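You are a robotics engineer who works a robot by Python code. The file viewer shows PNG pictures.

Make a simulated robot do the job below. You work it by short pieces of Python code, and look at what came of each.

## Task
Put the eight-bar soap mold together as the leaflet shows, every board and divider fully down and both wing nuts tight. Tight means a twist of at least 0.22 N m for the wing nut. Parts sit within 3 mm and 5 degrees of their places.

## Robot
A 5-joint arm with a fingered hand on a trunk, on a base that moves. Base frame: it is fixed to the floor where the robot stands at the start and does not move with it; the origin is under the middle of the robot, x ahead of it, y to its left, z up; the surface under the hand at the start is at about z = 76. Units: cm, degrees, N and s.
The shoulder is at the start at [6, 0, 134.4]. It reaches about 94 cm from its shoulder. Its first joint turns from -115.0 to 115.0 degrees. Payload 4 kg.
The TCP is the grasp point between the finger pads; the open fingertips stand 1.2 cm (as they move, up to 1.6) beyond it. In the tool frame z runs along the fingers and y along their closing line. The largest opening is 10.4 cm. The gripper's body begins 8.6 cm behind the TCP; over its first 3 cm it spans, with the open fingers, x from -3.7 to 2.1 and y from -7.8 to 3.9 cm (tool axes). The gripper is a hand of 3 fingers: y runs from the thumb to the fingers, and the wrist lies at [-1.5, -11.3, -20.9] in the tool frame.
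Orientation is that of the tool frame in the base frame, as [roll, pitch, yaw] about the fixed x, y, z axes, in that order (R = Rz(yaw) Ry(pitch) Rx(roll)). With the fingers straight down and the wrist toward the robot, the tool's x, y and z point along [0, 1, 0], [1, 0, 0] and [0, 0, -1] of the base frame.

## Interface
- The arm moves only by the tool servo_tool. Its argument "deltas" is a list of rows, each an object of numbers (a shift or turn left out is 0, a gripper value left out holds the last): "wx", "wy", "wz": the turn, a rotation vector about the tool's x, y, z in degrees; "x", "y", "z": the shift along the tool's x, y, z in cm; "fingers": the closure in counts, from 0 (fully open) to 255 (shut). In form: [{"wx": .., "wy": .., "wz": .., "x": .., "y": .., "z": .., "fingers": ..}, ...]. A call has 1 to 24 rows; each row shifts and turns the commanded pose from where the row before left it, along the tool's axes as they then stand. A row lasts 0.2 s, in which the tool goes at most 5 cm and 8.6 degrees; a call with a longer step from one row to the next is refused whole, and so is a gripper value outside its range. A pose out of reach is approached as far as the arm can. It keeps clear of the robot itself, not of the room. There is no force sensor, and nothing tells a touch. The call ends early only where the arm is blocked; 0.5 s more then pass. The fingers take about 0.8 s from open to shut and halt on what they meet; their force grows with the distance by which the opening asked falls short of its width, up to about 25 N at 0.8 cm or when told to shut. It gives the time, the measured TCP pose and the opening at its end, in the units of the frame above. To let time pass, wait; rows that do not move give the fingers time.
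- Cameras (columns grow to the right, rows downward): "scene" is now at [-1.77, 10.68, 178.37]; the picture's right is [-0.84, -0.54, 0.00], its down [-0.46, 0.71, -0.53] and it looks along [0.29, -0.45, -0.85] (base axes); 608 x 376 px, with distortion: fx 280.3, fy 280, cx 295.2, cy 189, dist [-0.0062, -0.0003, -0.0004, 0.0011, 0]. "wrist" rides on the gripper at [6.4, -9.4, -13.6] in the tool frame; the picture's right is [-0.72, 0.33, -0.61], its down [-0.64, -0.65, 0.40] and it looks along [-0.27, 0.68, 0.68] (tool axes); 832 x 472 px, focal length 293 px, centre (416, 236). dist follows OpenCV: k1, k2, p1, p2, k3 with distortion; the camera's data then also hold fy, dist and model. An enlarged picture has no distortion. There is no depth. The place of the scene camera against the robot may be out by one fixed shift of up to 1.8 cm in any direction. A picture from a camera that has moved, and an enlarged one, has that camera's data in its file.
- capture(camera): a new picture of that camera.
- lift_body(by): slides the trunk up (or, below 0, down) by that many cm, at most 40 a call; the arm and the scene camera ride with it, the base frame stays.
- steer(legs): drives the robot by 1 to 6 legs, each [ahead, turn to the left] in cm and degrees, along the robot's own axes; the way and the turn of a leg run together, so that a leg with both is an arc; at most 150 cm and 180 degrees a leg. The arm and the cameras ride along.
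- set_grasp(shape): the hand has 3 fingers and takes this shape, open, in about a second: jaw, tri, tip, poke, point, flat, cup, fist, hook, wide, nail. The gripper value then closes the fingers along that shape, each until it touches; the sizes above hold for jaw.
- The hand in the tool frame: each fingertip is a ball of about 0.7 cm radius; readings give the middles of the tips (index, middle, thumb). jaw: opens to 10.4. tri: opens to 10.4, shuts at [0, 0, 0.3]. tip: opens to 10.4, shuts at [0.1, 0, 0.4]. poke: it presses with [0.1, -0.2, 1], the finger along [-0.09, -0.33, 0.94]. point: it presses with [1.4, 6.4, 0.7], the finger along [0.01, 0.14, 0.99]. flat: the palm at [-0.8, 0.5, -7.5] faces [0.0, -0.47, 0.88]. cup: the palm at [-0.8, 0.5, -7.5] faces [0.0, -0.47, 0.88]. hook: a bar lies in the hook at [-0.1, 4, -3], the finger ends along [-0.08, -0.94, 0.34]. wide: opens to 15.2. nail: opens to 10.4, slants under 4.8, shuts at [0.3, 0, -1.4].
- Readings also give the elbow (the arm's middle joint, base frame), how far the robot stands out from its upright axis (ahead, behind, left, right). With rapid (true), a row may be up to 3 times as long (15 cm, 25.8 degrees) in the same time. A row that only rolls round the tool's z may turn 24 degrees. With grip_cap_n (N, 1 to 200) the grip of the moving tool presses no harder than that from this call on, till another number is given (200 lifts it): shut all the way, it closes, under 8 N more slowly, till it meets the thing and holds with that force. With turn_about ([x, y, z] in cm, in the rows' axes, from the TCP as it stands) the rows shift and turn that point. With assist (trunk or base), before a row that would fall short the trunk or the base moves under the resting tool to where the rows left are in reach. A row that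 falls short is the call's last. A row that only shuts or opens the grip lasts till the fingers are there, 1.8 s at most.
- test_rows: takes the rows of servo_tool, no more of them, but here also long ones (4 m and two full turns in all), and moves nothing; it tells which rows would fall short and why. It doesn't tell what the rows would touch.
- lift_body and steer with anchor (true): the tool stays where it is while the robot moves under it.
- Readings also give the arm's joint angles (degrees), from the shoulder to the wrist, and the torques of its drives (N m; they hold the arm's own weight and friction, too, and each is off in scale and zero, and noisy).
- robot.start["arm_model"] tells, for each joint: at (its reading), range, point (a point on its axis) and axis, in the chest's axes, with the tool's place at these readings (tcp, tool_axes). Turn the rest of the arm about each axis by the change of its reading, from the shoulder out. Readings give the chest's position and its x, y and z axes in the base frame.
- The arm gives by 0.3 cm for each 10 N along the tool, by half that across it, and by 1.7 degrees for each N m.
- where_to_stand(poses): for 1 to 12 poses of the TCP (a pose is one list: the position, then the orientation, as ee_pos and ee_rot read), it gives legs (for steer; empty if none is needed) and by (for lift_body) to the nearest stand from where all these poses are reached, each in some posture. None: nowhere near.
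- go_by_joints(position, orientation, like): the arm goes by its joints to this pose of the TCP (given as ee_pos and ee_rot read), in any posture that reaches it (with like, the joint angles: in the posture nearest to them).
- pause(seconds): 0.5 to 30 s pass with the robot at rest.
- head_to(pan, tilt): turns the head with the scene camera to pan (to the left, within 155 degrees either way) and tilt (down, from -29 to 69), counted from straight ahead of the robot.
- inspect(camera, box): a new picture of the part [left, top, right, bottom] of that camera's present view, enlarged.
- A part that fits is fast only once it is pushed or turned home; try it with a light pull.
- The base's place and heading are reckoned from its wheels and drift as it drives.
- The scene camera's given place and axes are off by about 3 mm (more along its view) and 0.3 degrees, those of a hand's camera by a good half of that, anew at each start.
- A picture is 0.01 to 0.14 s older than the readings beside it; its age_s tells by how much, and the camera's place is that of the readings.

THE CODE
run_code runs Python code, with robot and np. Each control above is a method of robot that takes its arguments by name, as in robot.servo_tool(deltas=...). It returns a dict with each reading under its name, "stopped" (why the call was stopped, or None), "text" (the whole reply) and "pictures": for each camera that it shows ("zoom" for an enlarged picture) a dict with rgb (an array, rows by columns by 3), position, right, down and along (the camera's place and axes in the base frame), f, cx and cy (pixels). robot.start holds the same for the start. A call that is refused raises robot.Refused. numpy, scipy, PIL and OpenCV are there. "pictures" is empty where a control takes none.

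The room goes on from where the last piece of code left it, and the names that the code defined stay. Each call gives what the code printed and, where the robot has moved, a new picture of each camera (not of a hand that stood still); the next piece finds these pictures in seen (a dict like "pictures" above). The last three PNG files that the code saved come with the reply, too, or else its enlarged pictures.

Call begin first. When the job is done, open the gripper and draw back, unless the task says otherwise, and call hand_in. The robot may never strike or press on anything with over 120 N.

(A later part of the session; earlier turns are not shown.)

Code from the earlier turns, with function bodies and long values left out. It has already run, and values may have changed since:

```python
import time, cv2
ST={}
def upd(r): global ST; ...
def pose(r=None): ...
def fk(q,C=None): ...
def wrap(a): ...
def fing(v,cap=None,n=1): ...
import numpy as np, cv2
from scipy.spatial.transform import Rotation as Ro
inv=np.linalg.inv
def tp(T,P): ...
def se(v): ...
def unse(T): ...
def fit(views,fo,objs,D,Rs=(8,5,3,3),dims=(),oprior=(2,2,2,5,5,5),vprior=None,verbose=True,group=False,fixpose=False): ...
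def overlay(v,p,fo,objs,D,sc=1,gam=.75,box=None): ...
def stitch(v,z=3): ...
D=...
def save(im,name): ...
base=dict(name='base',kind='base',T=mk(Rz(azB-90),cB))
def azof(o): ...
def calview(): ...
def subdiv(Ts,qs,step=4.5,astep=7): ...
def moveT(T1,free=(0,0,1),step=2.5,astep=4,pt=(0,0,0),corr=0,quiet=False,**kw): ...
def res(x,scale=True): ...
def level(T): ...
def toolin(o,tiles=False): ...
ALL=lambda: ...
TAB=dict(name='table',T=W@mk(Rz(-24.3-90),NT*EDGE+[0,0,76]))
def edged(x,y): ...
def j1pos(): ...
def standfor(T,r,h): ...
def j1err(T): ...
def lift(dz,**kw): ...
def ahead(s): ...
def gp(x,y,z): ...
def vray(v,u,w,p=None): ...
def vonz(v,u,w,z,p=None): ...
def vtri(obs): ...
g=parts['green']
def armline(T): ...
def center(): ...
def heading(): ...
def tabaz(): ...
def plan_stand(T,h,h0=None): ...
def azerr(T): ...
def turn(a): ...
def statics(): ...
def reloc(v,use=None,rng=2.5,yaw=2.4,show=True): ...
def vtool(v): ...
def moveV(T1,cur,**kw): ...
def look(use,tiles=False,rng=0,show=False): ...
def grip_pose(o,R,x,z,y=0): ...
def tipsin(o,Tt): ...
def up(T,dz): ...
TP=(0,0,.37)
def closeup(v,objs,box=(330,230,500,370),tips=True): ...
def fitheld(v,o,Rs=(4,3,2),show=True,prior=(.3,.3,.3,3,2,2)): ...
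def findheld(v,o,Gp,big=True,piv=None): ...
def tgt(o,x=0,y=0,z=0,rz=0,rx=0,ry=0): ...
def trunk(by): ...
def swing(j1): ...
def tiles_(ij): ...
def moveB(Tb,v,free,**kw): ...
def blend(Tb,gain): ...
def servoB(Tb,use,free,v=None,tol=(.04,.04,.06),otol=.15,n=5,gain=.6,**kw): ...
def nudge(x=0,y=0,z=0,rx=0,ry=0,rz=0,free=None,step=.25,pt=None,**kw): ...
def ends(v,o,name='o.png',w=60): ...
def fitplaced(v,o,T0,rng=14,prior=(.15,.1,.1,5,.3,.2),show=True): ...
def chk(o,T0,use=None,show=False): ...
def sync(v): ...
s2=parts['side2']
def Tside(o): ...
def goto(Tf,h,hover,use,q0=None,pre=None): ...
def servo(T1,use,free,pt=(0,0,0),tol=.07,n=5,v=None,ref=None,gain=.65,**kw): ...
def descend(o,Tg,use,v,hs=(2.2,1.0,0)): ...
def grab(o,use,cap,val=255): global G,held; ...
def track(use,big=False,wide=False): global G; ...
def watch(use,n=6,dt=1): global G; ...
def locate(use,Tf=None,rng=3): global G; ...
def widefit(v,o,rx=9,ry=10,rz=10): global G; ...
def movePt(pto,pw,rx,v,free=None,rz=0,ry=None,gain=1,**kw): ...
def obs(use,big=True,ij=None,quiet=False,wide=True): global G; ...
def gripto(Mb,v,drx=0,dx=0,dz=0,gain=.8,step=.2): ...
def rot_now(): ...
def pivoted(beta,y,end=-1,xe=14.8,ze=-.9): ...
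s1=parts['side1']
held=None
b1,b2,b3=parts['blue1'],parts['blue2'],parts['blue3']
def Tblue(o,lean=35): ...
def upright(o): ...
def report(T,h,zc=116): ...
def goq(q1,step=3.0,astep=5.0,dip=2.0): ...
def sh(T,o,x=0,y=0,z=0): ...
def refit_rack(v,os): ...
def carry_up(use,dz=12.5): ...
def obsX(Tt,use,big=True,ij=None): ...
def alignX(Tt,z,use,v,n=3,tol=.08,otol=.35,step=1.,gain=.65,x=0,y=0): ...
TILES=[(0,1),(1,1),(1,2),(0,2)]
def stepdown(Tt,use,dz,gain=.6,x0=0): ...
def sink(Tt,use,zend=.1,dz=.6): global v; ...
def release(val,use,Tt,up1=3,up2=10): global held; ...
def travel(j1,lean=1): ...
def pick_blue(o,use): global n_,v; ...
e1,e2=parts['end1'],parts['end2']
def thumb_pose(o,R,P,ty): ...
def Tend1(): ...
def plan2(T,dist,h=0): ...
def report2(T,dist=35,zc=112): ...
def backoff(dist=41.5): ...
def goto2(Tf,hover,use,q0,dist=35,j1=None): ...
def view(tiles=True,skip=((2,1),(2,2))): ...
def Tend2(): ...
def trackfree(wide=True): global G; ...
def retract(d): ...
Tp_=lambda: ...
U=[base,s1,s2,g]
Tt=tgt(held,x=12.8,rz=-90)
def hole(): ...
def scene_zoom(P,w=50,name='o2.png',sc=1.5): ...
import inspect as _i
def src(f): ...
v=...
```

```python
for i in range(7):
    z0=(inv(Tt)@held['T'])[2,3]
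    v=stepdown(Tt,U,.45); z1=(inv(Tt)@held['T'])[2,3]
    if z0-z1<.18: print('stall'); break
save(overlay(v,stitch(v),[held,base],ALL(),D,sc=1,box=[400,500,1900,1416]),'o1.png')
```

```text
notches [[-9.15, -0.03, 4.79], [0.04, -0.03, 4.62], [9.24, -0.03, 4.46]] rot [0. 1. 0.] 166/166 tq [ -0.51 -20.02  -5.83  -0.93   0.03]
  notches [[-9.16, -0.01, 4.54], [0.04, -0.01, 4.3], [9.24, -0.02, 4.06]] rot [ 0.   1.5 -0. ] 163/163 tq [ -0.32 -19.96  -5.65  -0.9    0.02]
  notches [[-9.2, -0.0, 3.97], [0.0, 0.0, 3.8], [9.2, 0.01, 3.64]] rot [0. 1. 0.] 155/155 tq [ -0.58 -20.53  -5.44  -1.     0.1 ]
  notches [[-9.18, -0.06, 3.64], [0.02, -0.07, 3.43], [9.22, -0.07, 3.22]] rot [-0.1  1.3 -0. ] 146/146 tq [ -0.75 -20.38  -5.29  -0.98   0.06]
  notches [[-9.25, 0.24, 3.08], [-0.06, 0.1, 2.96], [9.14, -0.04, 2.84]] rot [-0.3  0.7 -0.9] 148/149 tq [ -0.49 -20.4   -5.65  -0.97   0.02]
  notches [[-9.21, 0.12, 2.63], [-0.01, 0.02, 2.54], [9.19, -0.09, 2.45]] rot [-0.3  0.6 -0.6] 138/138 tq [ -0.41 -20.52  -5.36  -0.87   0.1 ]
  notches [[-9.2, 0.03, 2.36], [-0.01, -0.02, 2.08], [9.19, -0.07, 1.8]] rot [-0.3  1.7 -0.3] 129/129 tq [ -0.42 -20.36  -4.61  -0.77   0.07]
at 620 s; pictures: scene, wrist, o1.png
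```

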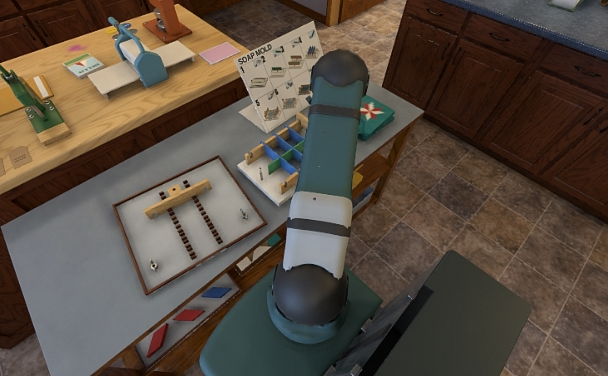

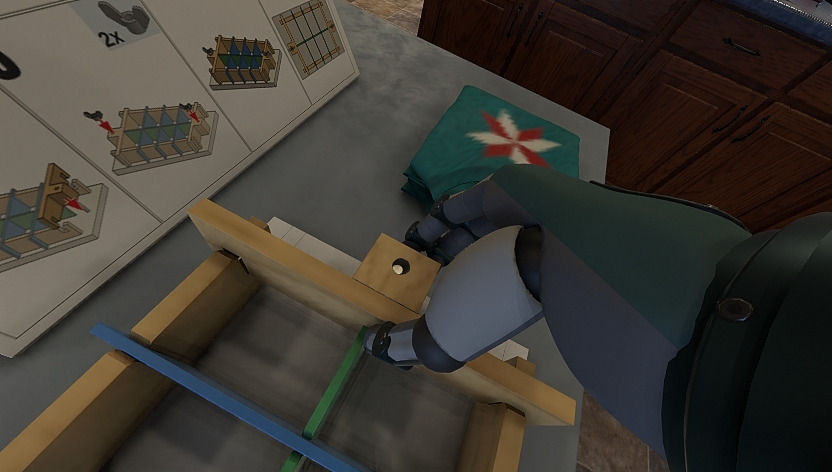

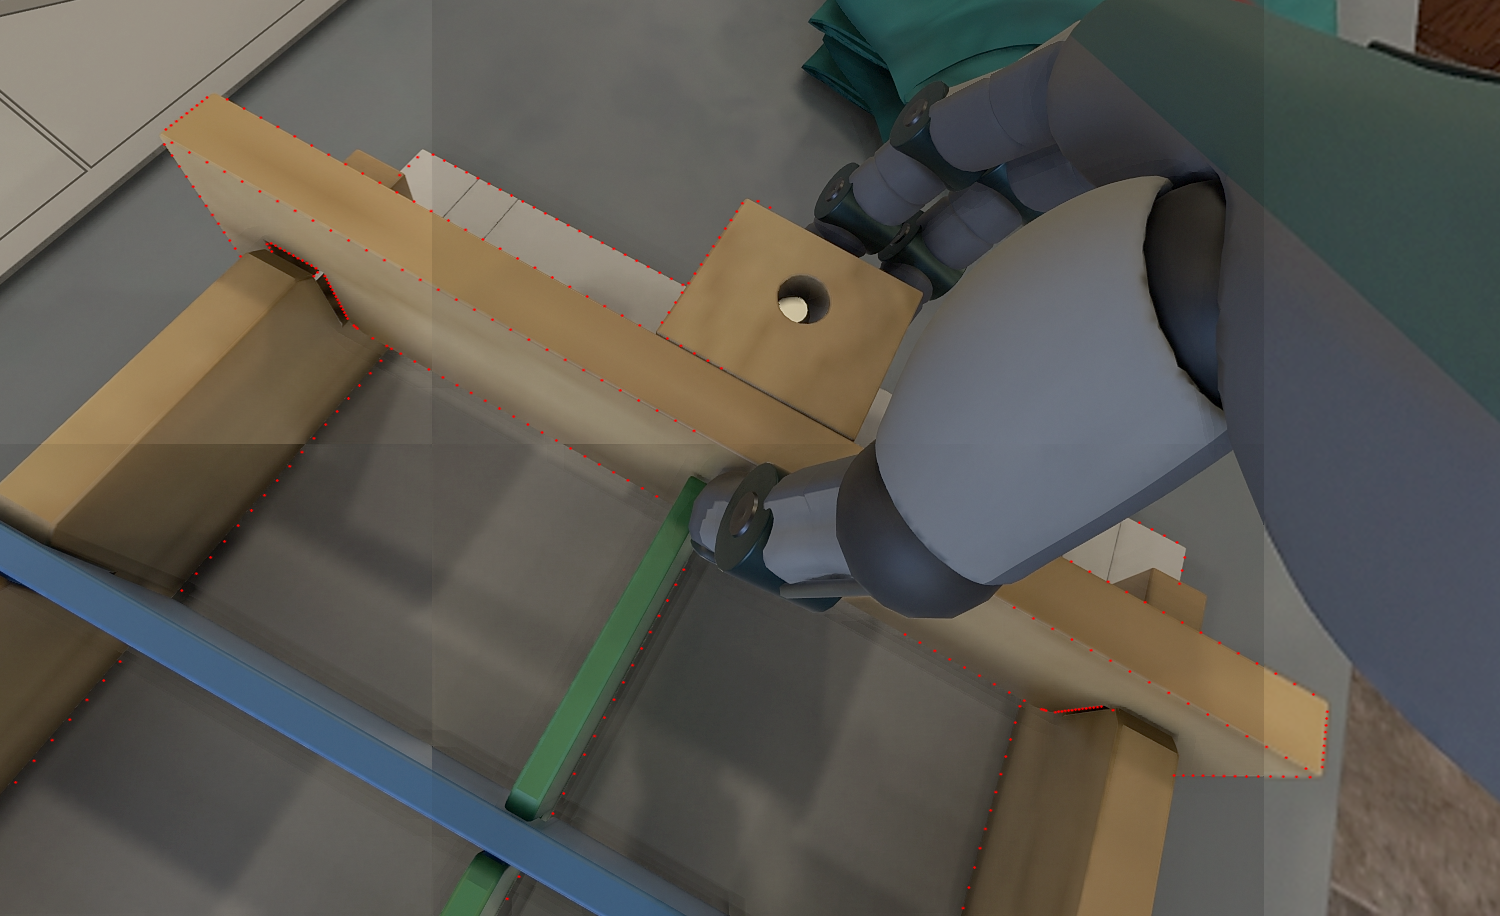

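```python
for i in range(3):
    z0=(inv(Tt)@held['T'])[2,3]
    v=stepdown(Tt,U,.3); z1=(inv(Tt)@held['T'])[2,3]
    if z0-z1<.1: print('stall'); break
save(overlay(v,stitch(v),[held,base],ALL(),D,sc=1,box=[400,500,1900,1416]),'o1.png')
```

```text
notches [[-9.16, -0.1, 2.09], [0.03, -0.09, 1.83], [9.23, -0.09, 1.57]] rot [0.  1.6 0. ] 117/117 tq [  0.28 -20.45  -5.24  -0.93   0.04]
  notches [[-9.08, -0.13, 1.71], [0.12, -0.08, 1.6], [9.32, -0.03, 1.49]] rot [0.1 0.7 0.3] 111/111 tq [ -1.22 -20.44  -5.6   -0.91   0.07]
  notches [[-9.24, -0.07, 1.34], [-0.04, -0.04, 1.16], [9.16, -0.02, 0.98]] rot [0.  1.1 0.2] 115/115 tq [ -1.42 -20.    -5.21  -0.89   0.04]
at 623 s; pictures: scene, wrist, o1.png
```

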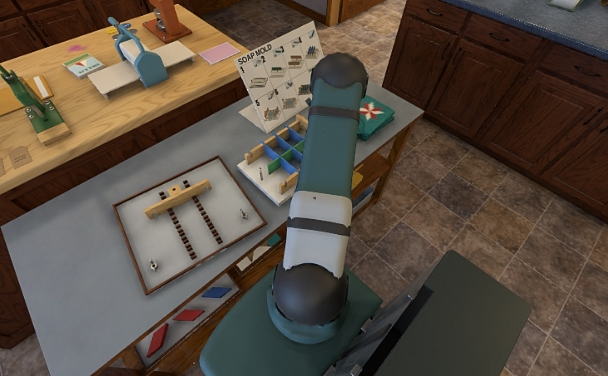

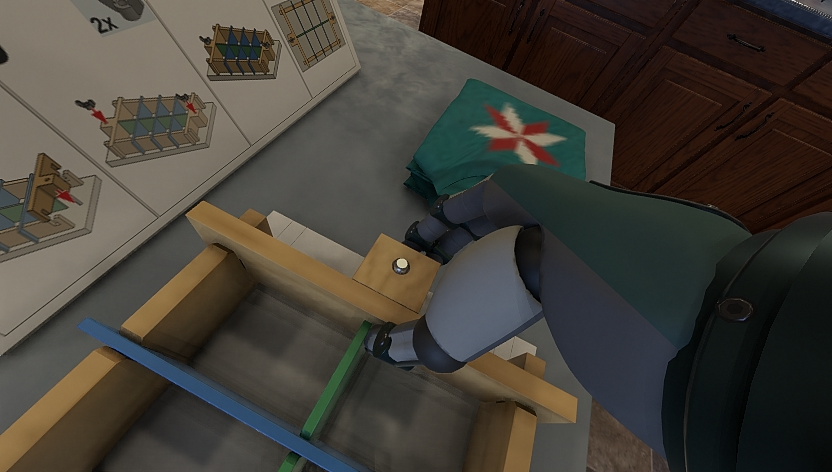

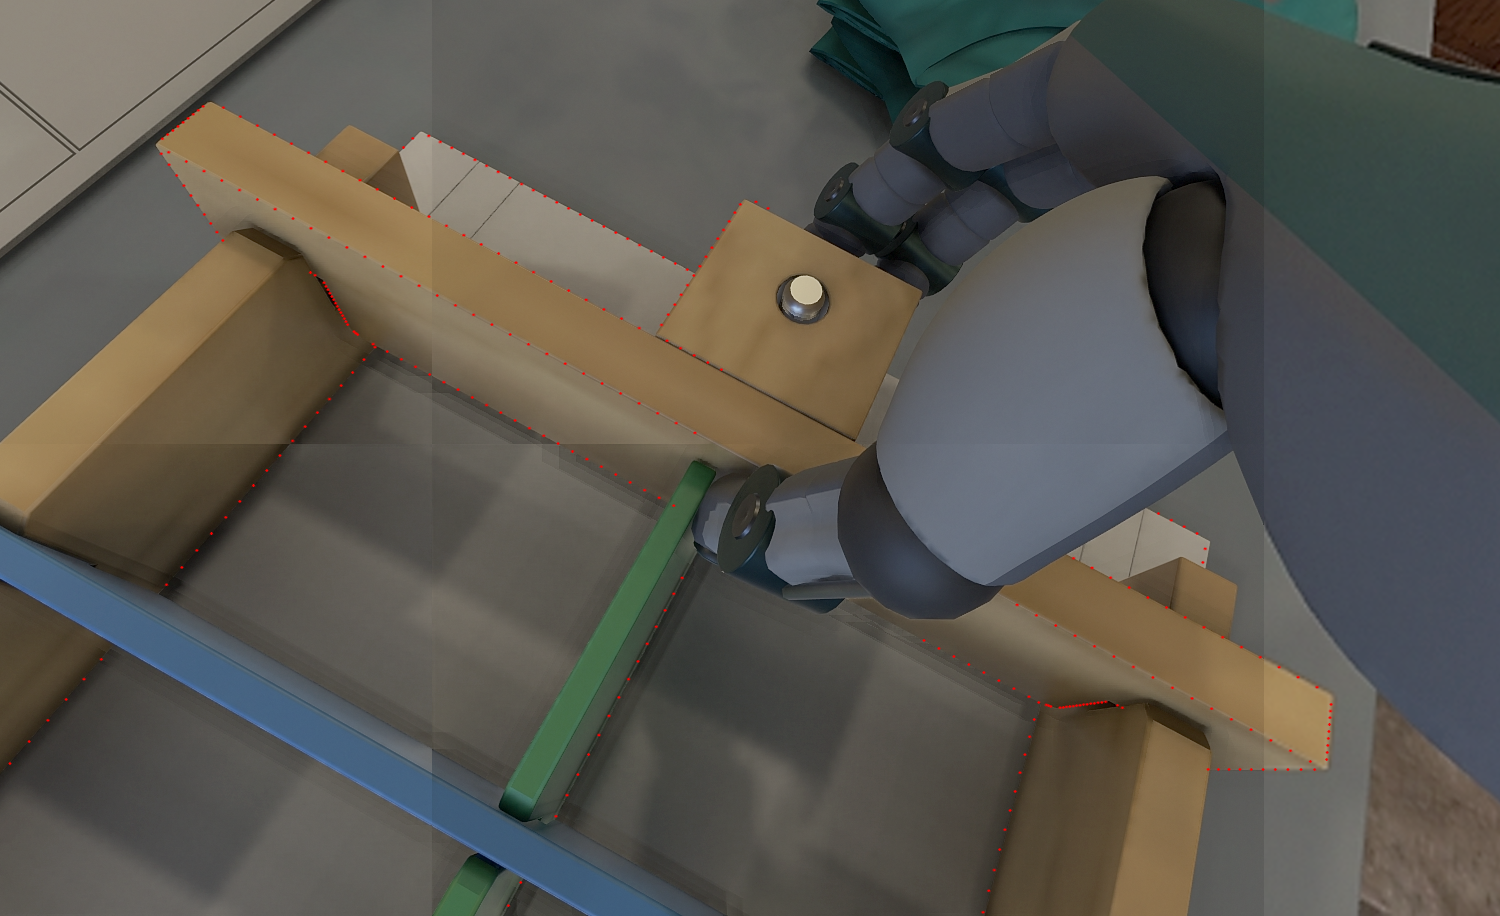

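```python
sink(Tt,U,zend=.1,dz=.35)
save(overlay(v,stitch(v),[held,base],ALL(),D,sc=1,box=[400,500,1900,1416]),'o1.png')
```

```text
notches [[-9.17, -0.07, 0.84], [0.03, -0.03, 0.82], [9.23, 0.02, 0.79]] rot [-0.2  0.2  0.3] 111/111 tq [ -1.06 -20.44  -5.19  -1.06   0.09]
  notches [[-9.18, -0.01, 0.52], [0.02, 0.01, 0.54], [9.22, 0.03, 0.55]] rot [-0.  -0.1  0.2] 109/109 tq [ -2.33 -20.93  -5.89  -1.5    0.21]
  notches [[-9.19, 0.01, 0.16], [0.01, 0.02, 0.22], [9.21, 0.03, 0.28]] rot [ 0.2 -0.4  0.1] 106/106 tq [ -2.71 -20.74  -5.9   -1.29   0.24]
  notches [[-9.19, -0.04, 0.11], [0.01, -0.02, 0.1], [9.21, 0.01, 0.09]] rot [-0.2  0.1  0.1] 105/106 tq [ -2.13 -19.27  -4.71  -0.91   0.18]
at 627 s; pictures: scene, wrist, o1.png
```

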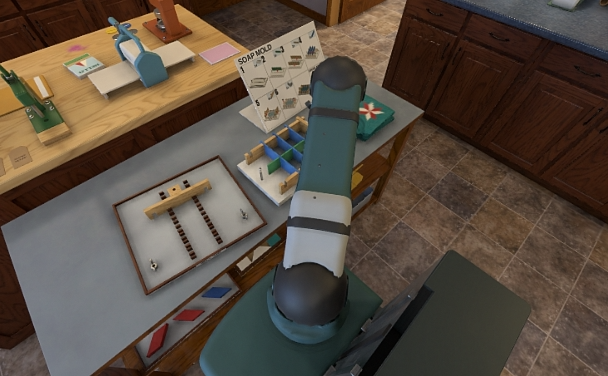

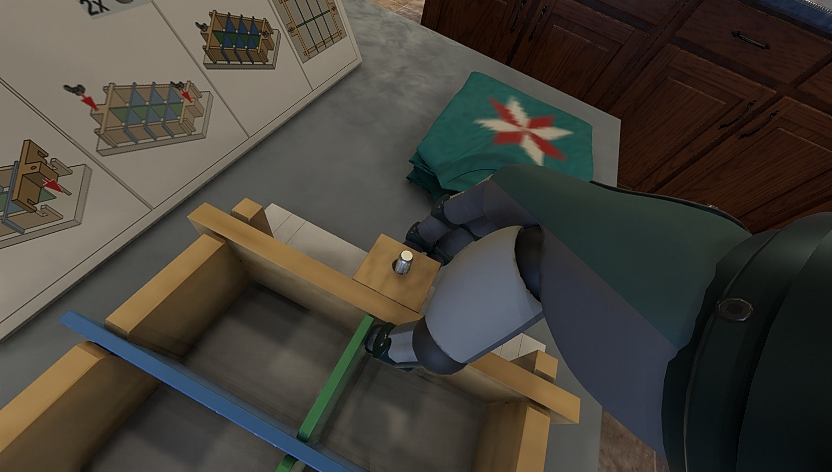

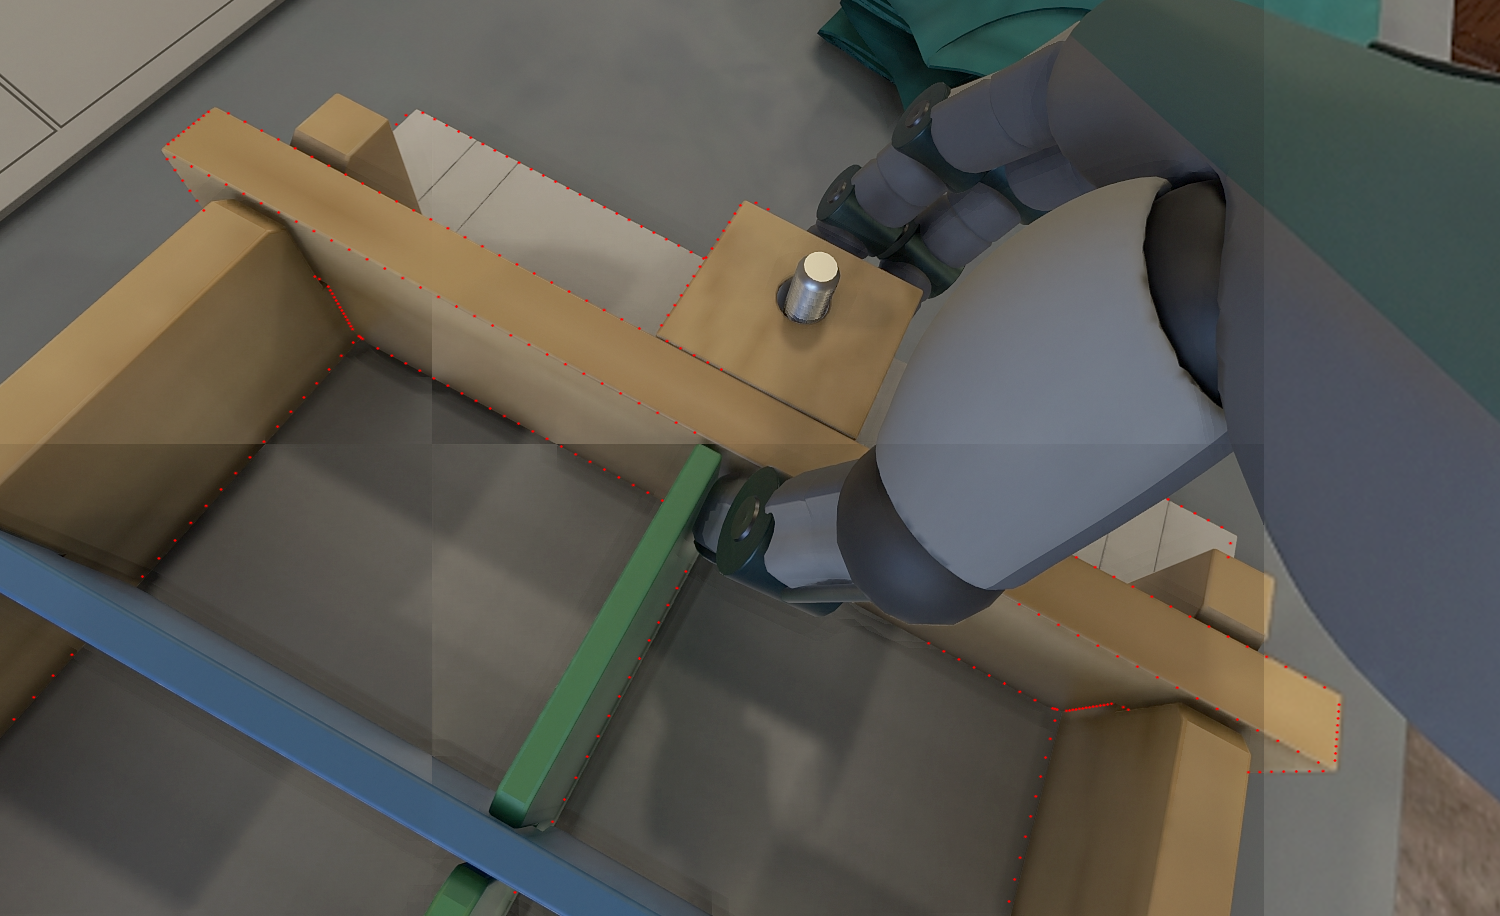

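```python
def release2(val,use,Tt,side=(0,0),up1=3,up2=10):
    global held
    o=held; nudge(x=side[0]*.3,y=side[1]*.3,z=.05,pt=TP,free=Tt[:3,1]); fing(val); held=None
    nudge(x=side[0]*.7,y=side[1]*.7,pt=TP,free=Tt[:3,1])
    nudge(z=up1,pt=TP,step=.6,free=Tt[:3,1])
    v=look(use,tiles=tiles_(TILES)); o['T']=Tt@se([0,0,.1,0,0,0]); o['prior']=(.15,.15,.3,3,1,.5); fit([v],[o],ALL(),D,Rs=(7,5,3))
    M=inv(Tt)@o['T']; print('  seated',o['name'],unse(M).round(2)); im=overlay(v,stitch(v),[o],ALL(),D,sc=1,box=[400,500,1900,1416])
    nudge(z=up2,pt=TP,step=2,free=Tt[:3,1]); sync(look(use)); return im
save(release2(120,U,Tt,side=(0,-.5)),'o1.png')
print(ST['grip_width'],ST['joint angles'])
```

```text
fit end2 inl 38/119 med 0.93
  d end2 [-0.023 -0.101  0.014 -1.604  0.02  -0.02 ] sd [0.012 0.024 0.026 0.492 0.185 0.108]
  seated end2 [-0.02 -0.1   0.11 -1.6   0.02 -0.02]
5.48 [54.8, 45.1, 0.0, 87.1, 0.0, 12.2, 43.2]
at 632 s; pictures: scene, wrist, o1.png
```

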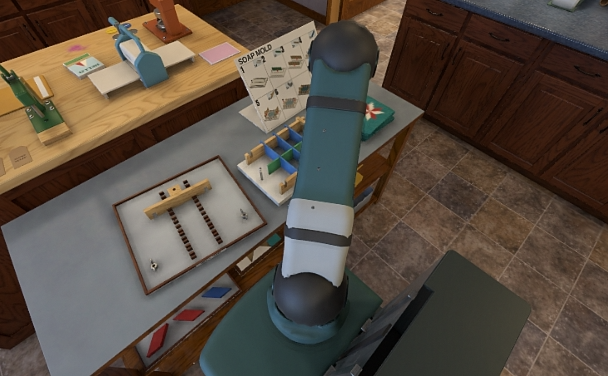

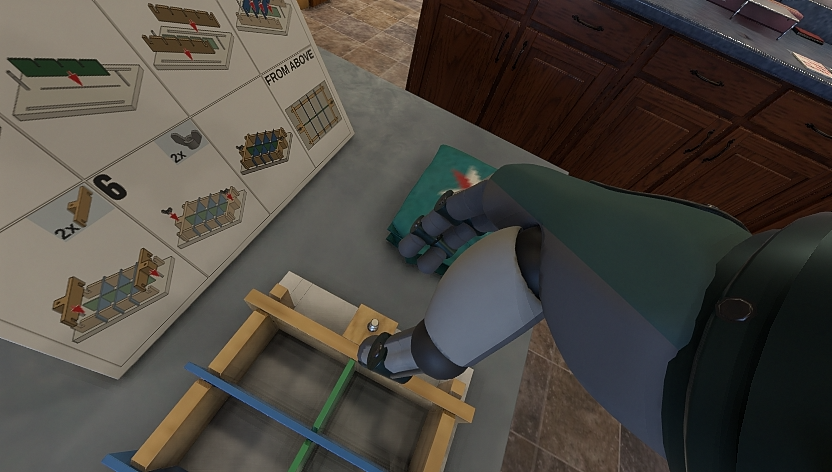

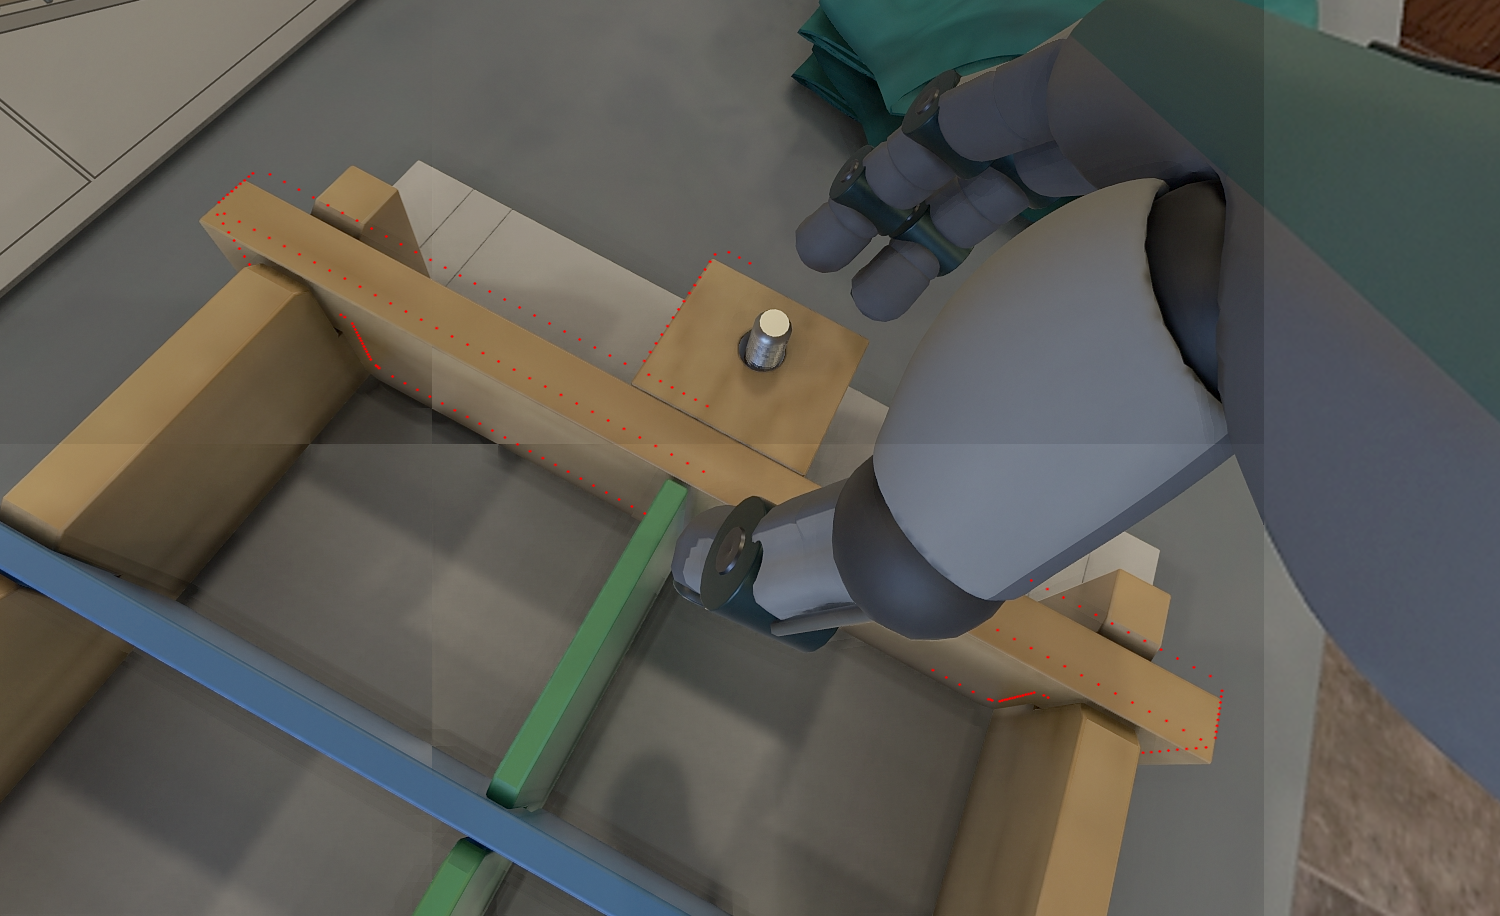

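```python
e2['T']=tgt(e2,x=12.8,z=.1,rz=-90)
v=view(skip=((2,1),(2,2),(2,0)))
reloc(v,[base,s1,s2,g,b1,b2,b3,e2],rng=1)
for o in [g,s1,s2,b1,b2,b3,e2]:
    T0=o['T'].copy(); o['prior']=(.15,.15,.3,3,1,.5); fit([v],[o],ALL(),D,Rs=(5,3),verbose=False); M=inv(base['T'])@o['T']; print(o['name'],M[:3,3].round(2),Ro.from_matrix(M[:3,:3]).as_euler('xyz',degrees=True).round(1)); o['T']=T0
save(overlay(v,stitch(v),[base,s1,s2,g,b1,b2,b3,e2],ALL(),D,sc=1,box=[200,600,1700,1416]),'o1.png')
import time; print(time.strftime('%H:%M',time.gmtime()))
```

```text
coarse [0. 0. 0. 0. 0. 0.] score 2.92
  coarse [ 0.   0.1 -0.1  0.   0.   0. ] score 3.28
  fit base inl 48/59 med 0.48
  fit side1 inl 43/56 med 0.22
  fit side2 inl 128/147 med 0.19
  fit green inl 10/60 med 2.34
  fit blue1 inl 79/99 med 0.53
  fit blue2 inl 10/31 med 1.76
  fit end2 inl 104/122 med 0.69
  d base [ 0.006 -0.103  0.093 -0.236  0.057  0.001] sd [0.006 0.007 0.019 0.114 0.087 0.025]
  reloc shift [ 0.01 -0.   -0.01 -0.   -0.    0.  ]
green [-0.01  0.02 -0.84] [-0.9 -0.2  0. ]
side1 [ 0.01 -9.19 -0.92] [ 0.2  0.1 -0. ]
side2 [-0.03  9.2  -0.84] [ 0.2 -0.1 -0.1]
blue1 [6.23 0.01 0.23] [  0.1   0.1 -90.1]
blue2 [ 0.02 -0.01  0.25] [  0.   -0.2 -90. ]
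Traceback (most recent call last):
  File "code108", line 5, in <module>
    T0=o['T'].copy(); o['prior']=(.15,.15,.3,3,1,.5); fit([v],[o],ALL(),D,Rs=(5,3),verbose=False); M=inv(base['T'])@o['T']; print(o['name'],M[:3,3].round(2),Ro.from_matrix(M[:3,:3]).as_euler('xyz',degrees=True).round(1)); o['T']=T0
                                                      ~~~^^^^^^^^^^^^^^^^^^^^^^^^^^^^^^^^^^^^^^^^
ValueError: need at least one array to concatenate
at 632 s; pictures: 1585_zoom.png, 1586_zoom.png, 1587_zoom.png
```

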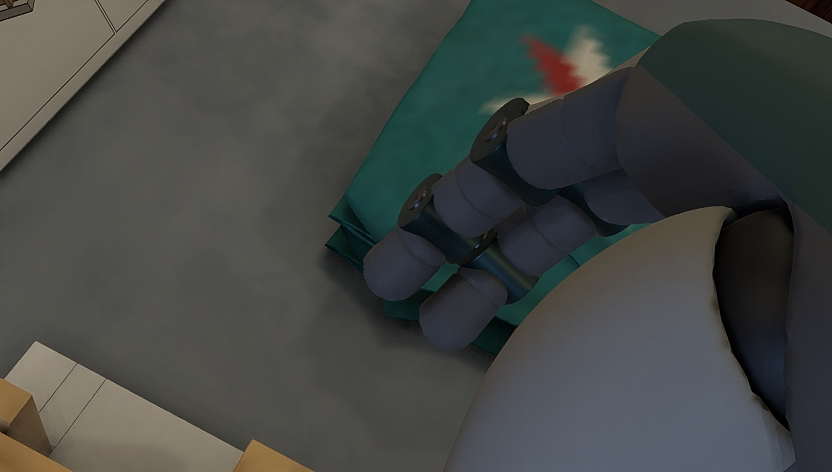

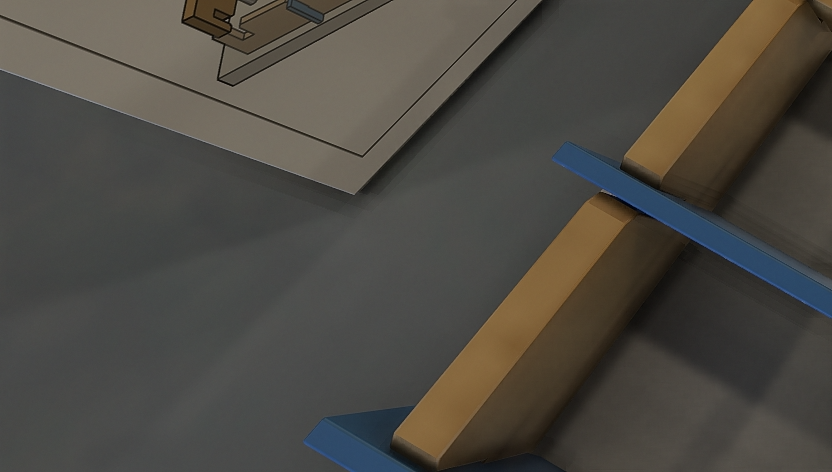

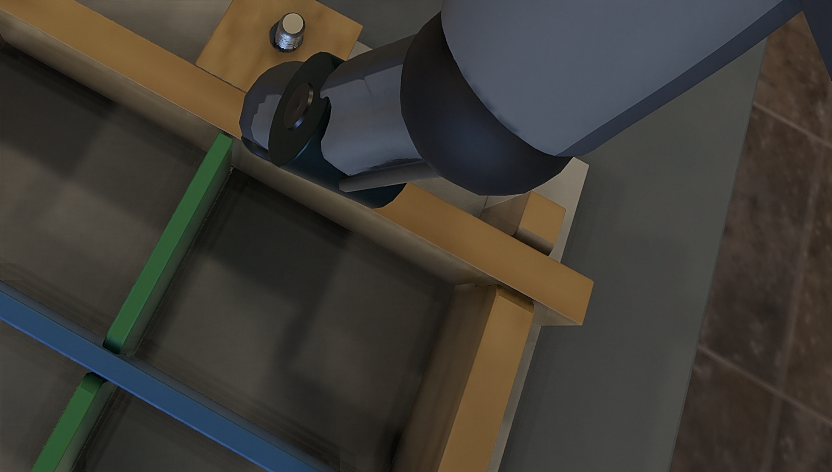

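```python
for o in [g,s1,s2,b1,b2,b3,e2]:
    M=inv(base['T'])@o['T']; print(o['name'],M[:3,3].round(2),Ro.from_matrix(M[:3,:3]).as_euler('xyz',degrees=True).round(1))
def nominal():
    g['T']=tgt(g,z=-.87); s1['T']=tgt(s1,y=-9.2,z=-.88); s2['T']=tgt(s2,y=9.2,z=-.88)
    for o,x in ((b1,6.225),(b2,0),(b3,-6.225)): o['T']=tgt(o,x=x,z=.14,rz=-90)
    e2['T']=tgt(e2,x=12.8,z=.1,rz=-90)
nominal()
reloc(v,[base,s1,s2,g,b1,b2,b3,e2],rng=0)
save(overlay(v,stitch(v),[base,s1,s2,g,b1,b2,b3,e2],ALL(),D,sc=1,box=[200,600,1700,1416]),'o1.png')
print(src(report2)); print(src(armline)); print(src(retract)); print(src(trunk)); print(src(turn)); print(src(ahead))
```

```text
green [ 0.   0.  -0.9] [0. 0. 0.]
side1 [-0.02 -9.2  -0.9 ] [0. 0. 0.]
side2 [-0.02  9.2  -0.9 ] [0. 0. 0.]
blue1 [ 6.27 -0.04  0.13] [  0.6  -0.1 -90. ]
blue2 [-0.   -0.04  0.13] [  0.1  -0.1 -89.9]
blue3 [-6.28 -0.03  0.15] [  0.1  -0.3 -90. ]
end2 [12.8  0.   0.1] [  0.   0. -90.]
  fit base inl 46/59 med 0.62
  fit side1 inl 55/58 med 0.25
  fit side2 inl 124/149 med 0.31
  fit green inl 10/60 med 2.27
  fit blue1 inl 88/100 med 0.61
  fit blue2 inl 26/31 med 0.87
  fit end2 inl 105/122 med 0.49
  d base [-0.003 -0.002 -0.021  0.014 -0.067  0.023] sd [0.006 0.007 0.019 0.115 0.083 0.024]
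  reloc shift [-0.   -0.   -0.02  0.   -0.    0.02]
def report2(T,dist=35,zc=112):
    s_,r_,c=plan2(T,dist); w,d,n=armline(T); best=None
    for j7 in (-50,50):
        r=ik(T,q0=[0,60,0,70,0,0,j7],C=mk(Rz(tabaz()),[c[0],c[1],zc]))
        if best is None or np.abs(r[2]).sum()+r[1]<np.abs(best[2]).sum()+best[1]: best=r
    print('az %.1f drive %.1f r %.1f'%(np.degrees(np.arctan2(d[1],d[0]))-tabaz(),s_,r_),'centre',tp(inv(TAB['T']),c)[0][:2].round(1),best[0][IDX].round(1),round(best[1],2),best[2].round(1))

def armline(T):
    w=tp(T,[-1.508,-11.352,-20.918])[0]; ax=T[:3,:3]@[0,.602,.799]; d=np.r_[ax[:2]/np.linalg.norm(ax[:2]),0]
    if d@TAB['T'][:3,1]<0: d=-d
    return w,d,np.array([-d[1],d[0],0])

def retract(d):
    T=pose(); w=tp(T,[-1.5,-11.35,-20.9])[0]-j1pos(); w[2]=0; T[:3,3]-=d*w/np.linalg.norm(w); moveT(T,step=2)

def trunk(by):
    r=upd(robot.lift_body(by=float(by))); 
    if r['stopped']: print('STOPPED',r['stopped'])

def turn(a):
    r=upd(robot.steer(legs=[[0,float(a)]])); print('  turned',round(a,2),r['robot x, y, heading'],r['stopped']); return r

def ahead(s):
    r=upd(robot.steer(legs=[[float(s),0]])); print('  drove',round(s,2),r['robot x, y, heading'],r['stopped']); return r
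at 632 s; pictures: o1.png
```

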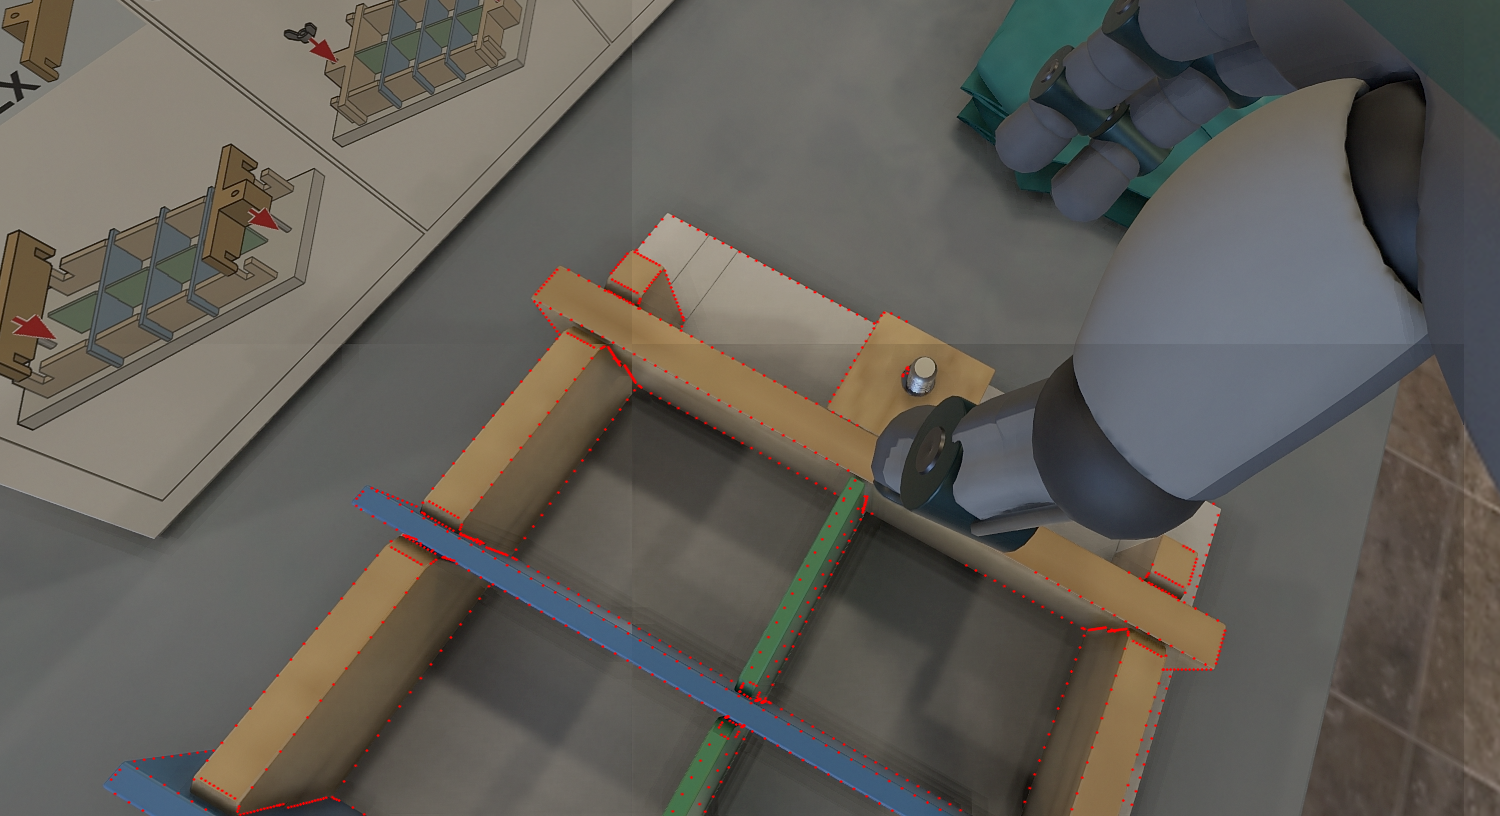

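```python
report2(Tend1())
lift(4); retract(10)
print(ST['joint angles'],ST['ee_pos'])
qt=[ST['joint angles'][0],40,0,116,0,-25,-49]; print(fk(qt)[:3,3], np.linalg.norm((fk(qt)[:3,3]-j1pos())[:2]))
travel(43,lean=-1)
upd(robot.head_to(pan=80,tilt=55)); p=robot.capture(camera='scene')['pictures']['scene']; save(cv2.resize(p['rgb'],None,fx=2,fy=2),'o1.png')
print(ST['joint angles'],ST['ee_pos'])
```

```text
az -43.2 drive -61.4 r 65.5 centre [-98.7 -35. ] [ 43.2  77.9  46.1   8.6 -46.1] 0.0 [-0.  0. -0.]
  move err [-0.11  0.08  0.07] ori [0. 0. 0.] q [54.9 40.9 87.  16.5 43.2]
  move err [-0.13 -0.01 -0.09] ori [-0.21 -0.04 -0.18] q [ 54.9  27.4 111.2   5.6  43.2]
[54.9, 27.4, 0.0, 111.2, 0.0, 5.6, 43.2] [15.56, -82.53, 98.89]
[ 10.912 -84.311  89.256] 58.04753745854447
[42.9, 40.3, 0.0, 115.8, 0.0, -24.9, -48.9] [21.96, -79.69, 88.97]
at 642 s; pictures: scene, wrist, o1.png
```

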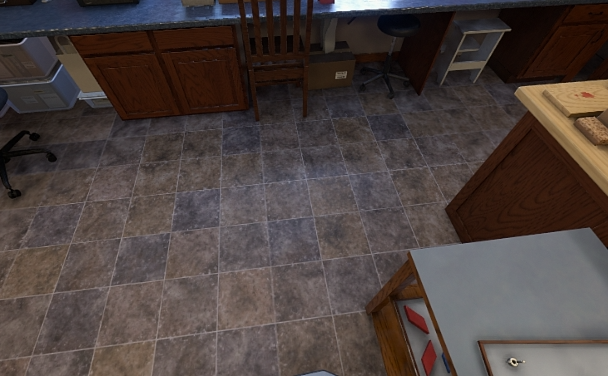

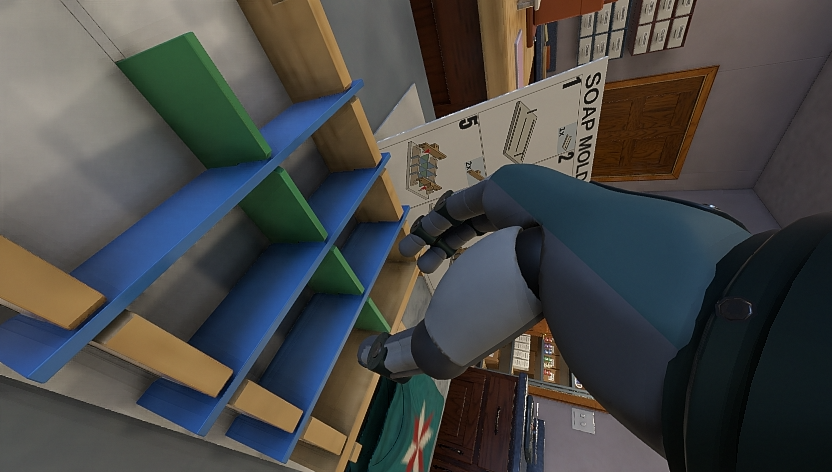

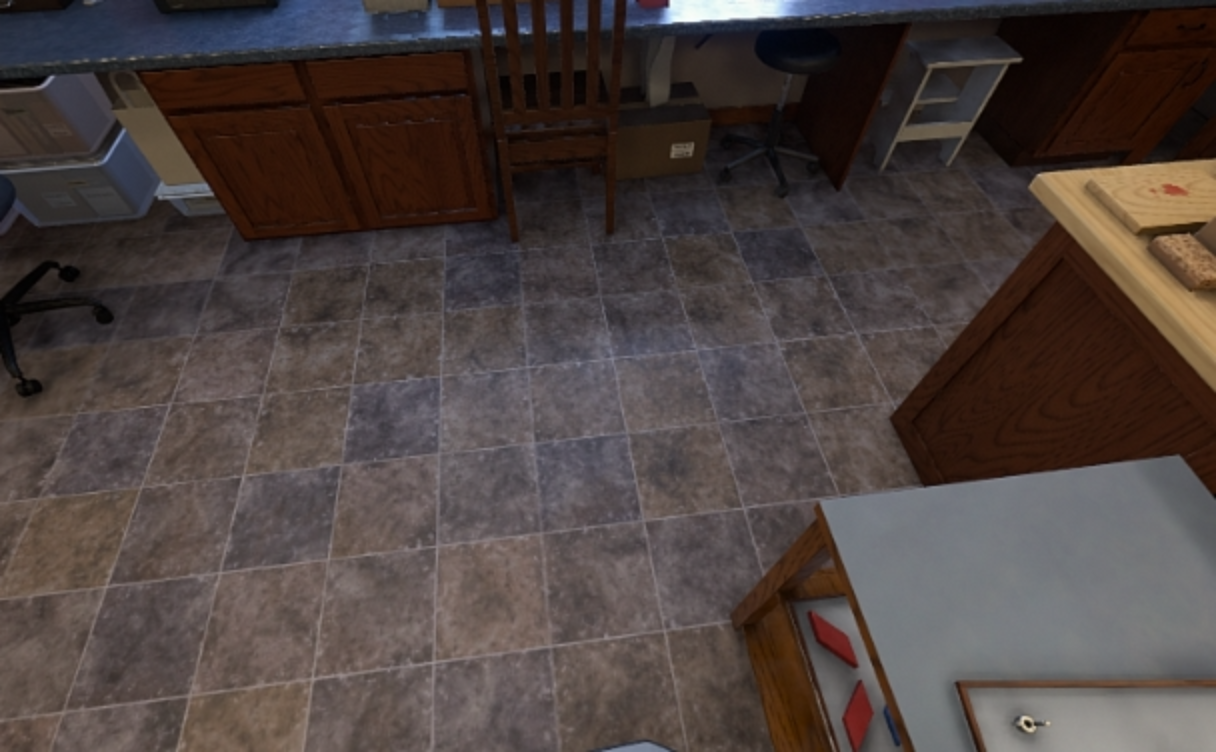

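```python
print('cam z',tp(pose(),[6.4,-9.4,-13.6]).round(1),'mold top',base['T'][2,3]+5.1)
trunk(12); upd(robot.head_to(pan=-40,tilt=55))
backoff(); par=tabaz()-90
turn(wrap(par-heading()))
s_,r_,c=plan2(Tend1(),35); print(s_,r_); ahead(s_)
turn(wrap(tabaz()-heading())); print(edged(*center()[:2]), tp(inv(TAB['T']),center())[0])
print(ST['chest position'],ST['ee_pos'])
```

```text
cam z [[ 18.3 -64.1  96.6]] mold top 83.43439558756302
  drove -5.15 [-16.19, -25.4, -16.8] None
  turned -92.0 [-16.41, -25.63, -109.4] None
-61.65215684697134 65.45531303647206
  drove -61.65 [3.1, 30.73, -109.1] None
  turned 90.43 [2.79, 30.91, -16.4] None
40.9437030850372 [-96.651 -40.944 -76.184]
[3.02, 30.75, 126.61] [36.83, -21.81, 101.06]
at 660 s; pictures: scene, wrist
```

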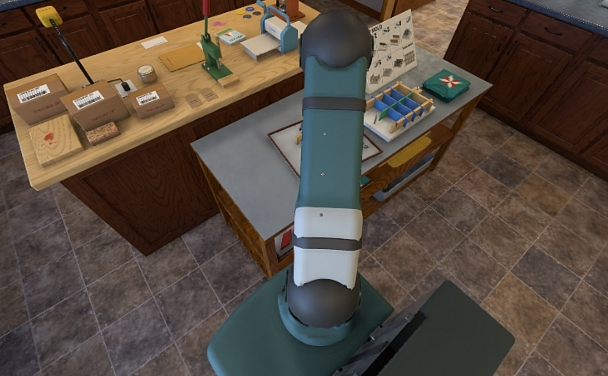

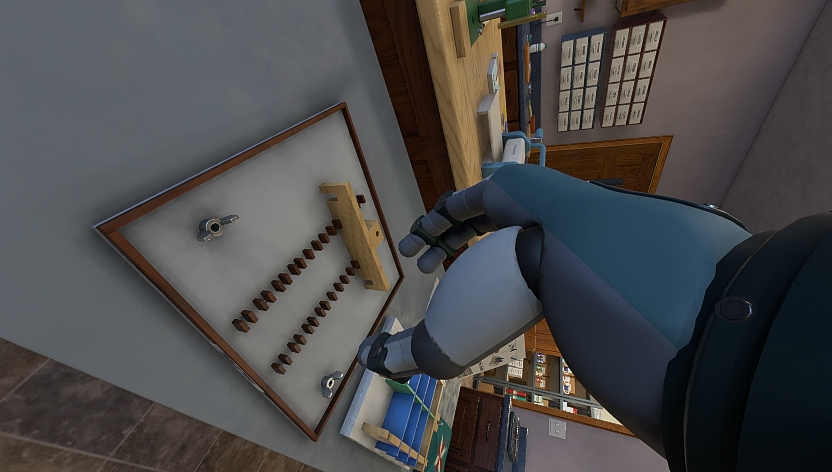

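```python
ahead(edged(*center()[:2])-35)
v=view(); VN=[v]
reloc(v,[e1],rng=4,yaw=3)
im=overlay(v,stitch(v),[e1,base,s1,s2,b3],ALL(),D,sc=1,box=[300,300,1600,1416]); save(im,'o1.png')
print(np.round(azerr(Tend1()),2),edged(*center()[:2]))
```

```text
drove 5.94 [9.09, 29.08, -16.4] None
  coarse [0.75 1.5  0.   0.   0.   0.6 ] score 2.51
  coarse [ 0.   0.  -0.1  0.   0.  -0.2] score 3.19
  fit end1 inl 244/252 med 0.34
  d end1 [ 0.085  0.113 -0.105 -0.083 -0.194 -0.167] sd [0.068 0.07  0.073 0.218 0.188 0.158]
  reloc shift [ 0.83  1.61 -0.21  0.    0.    0.23]
[ 0.82  0.94 65.99] 36.03074474445757
at 661 s; pictures: scene, wrist, o1.png
```

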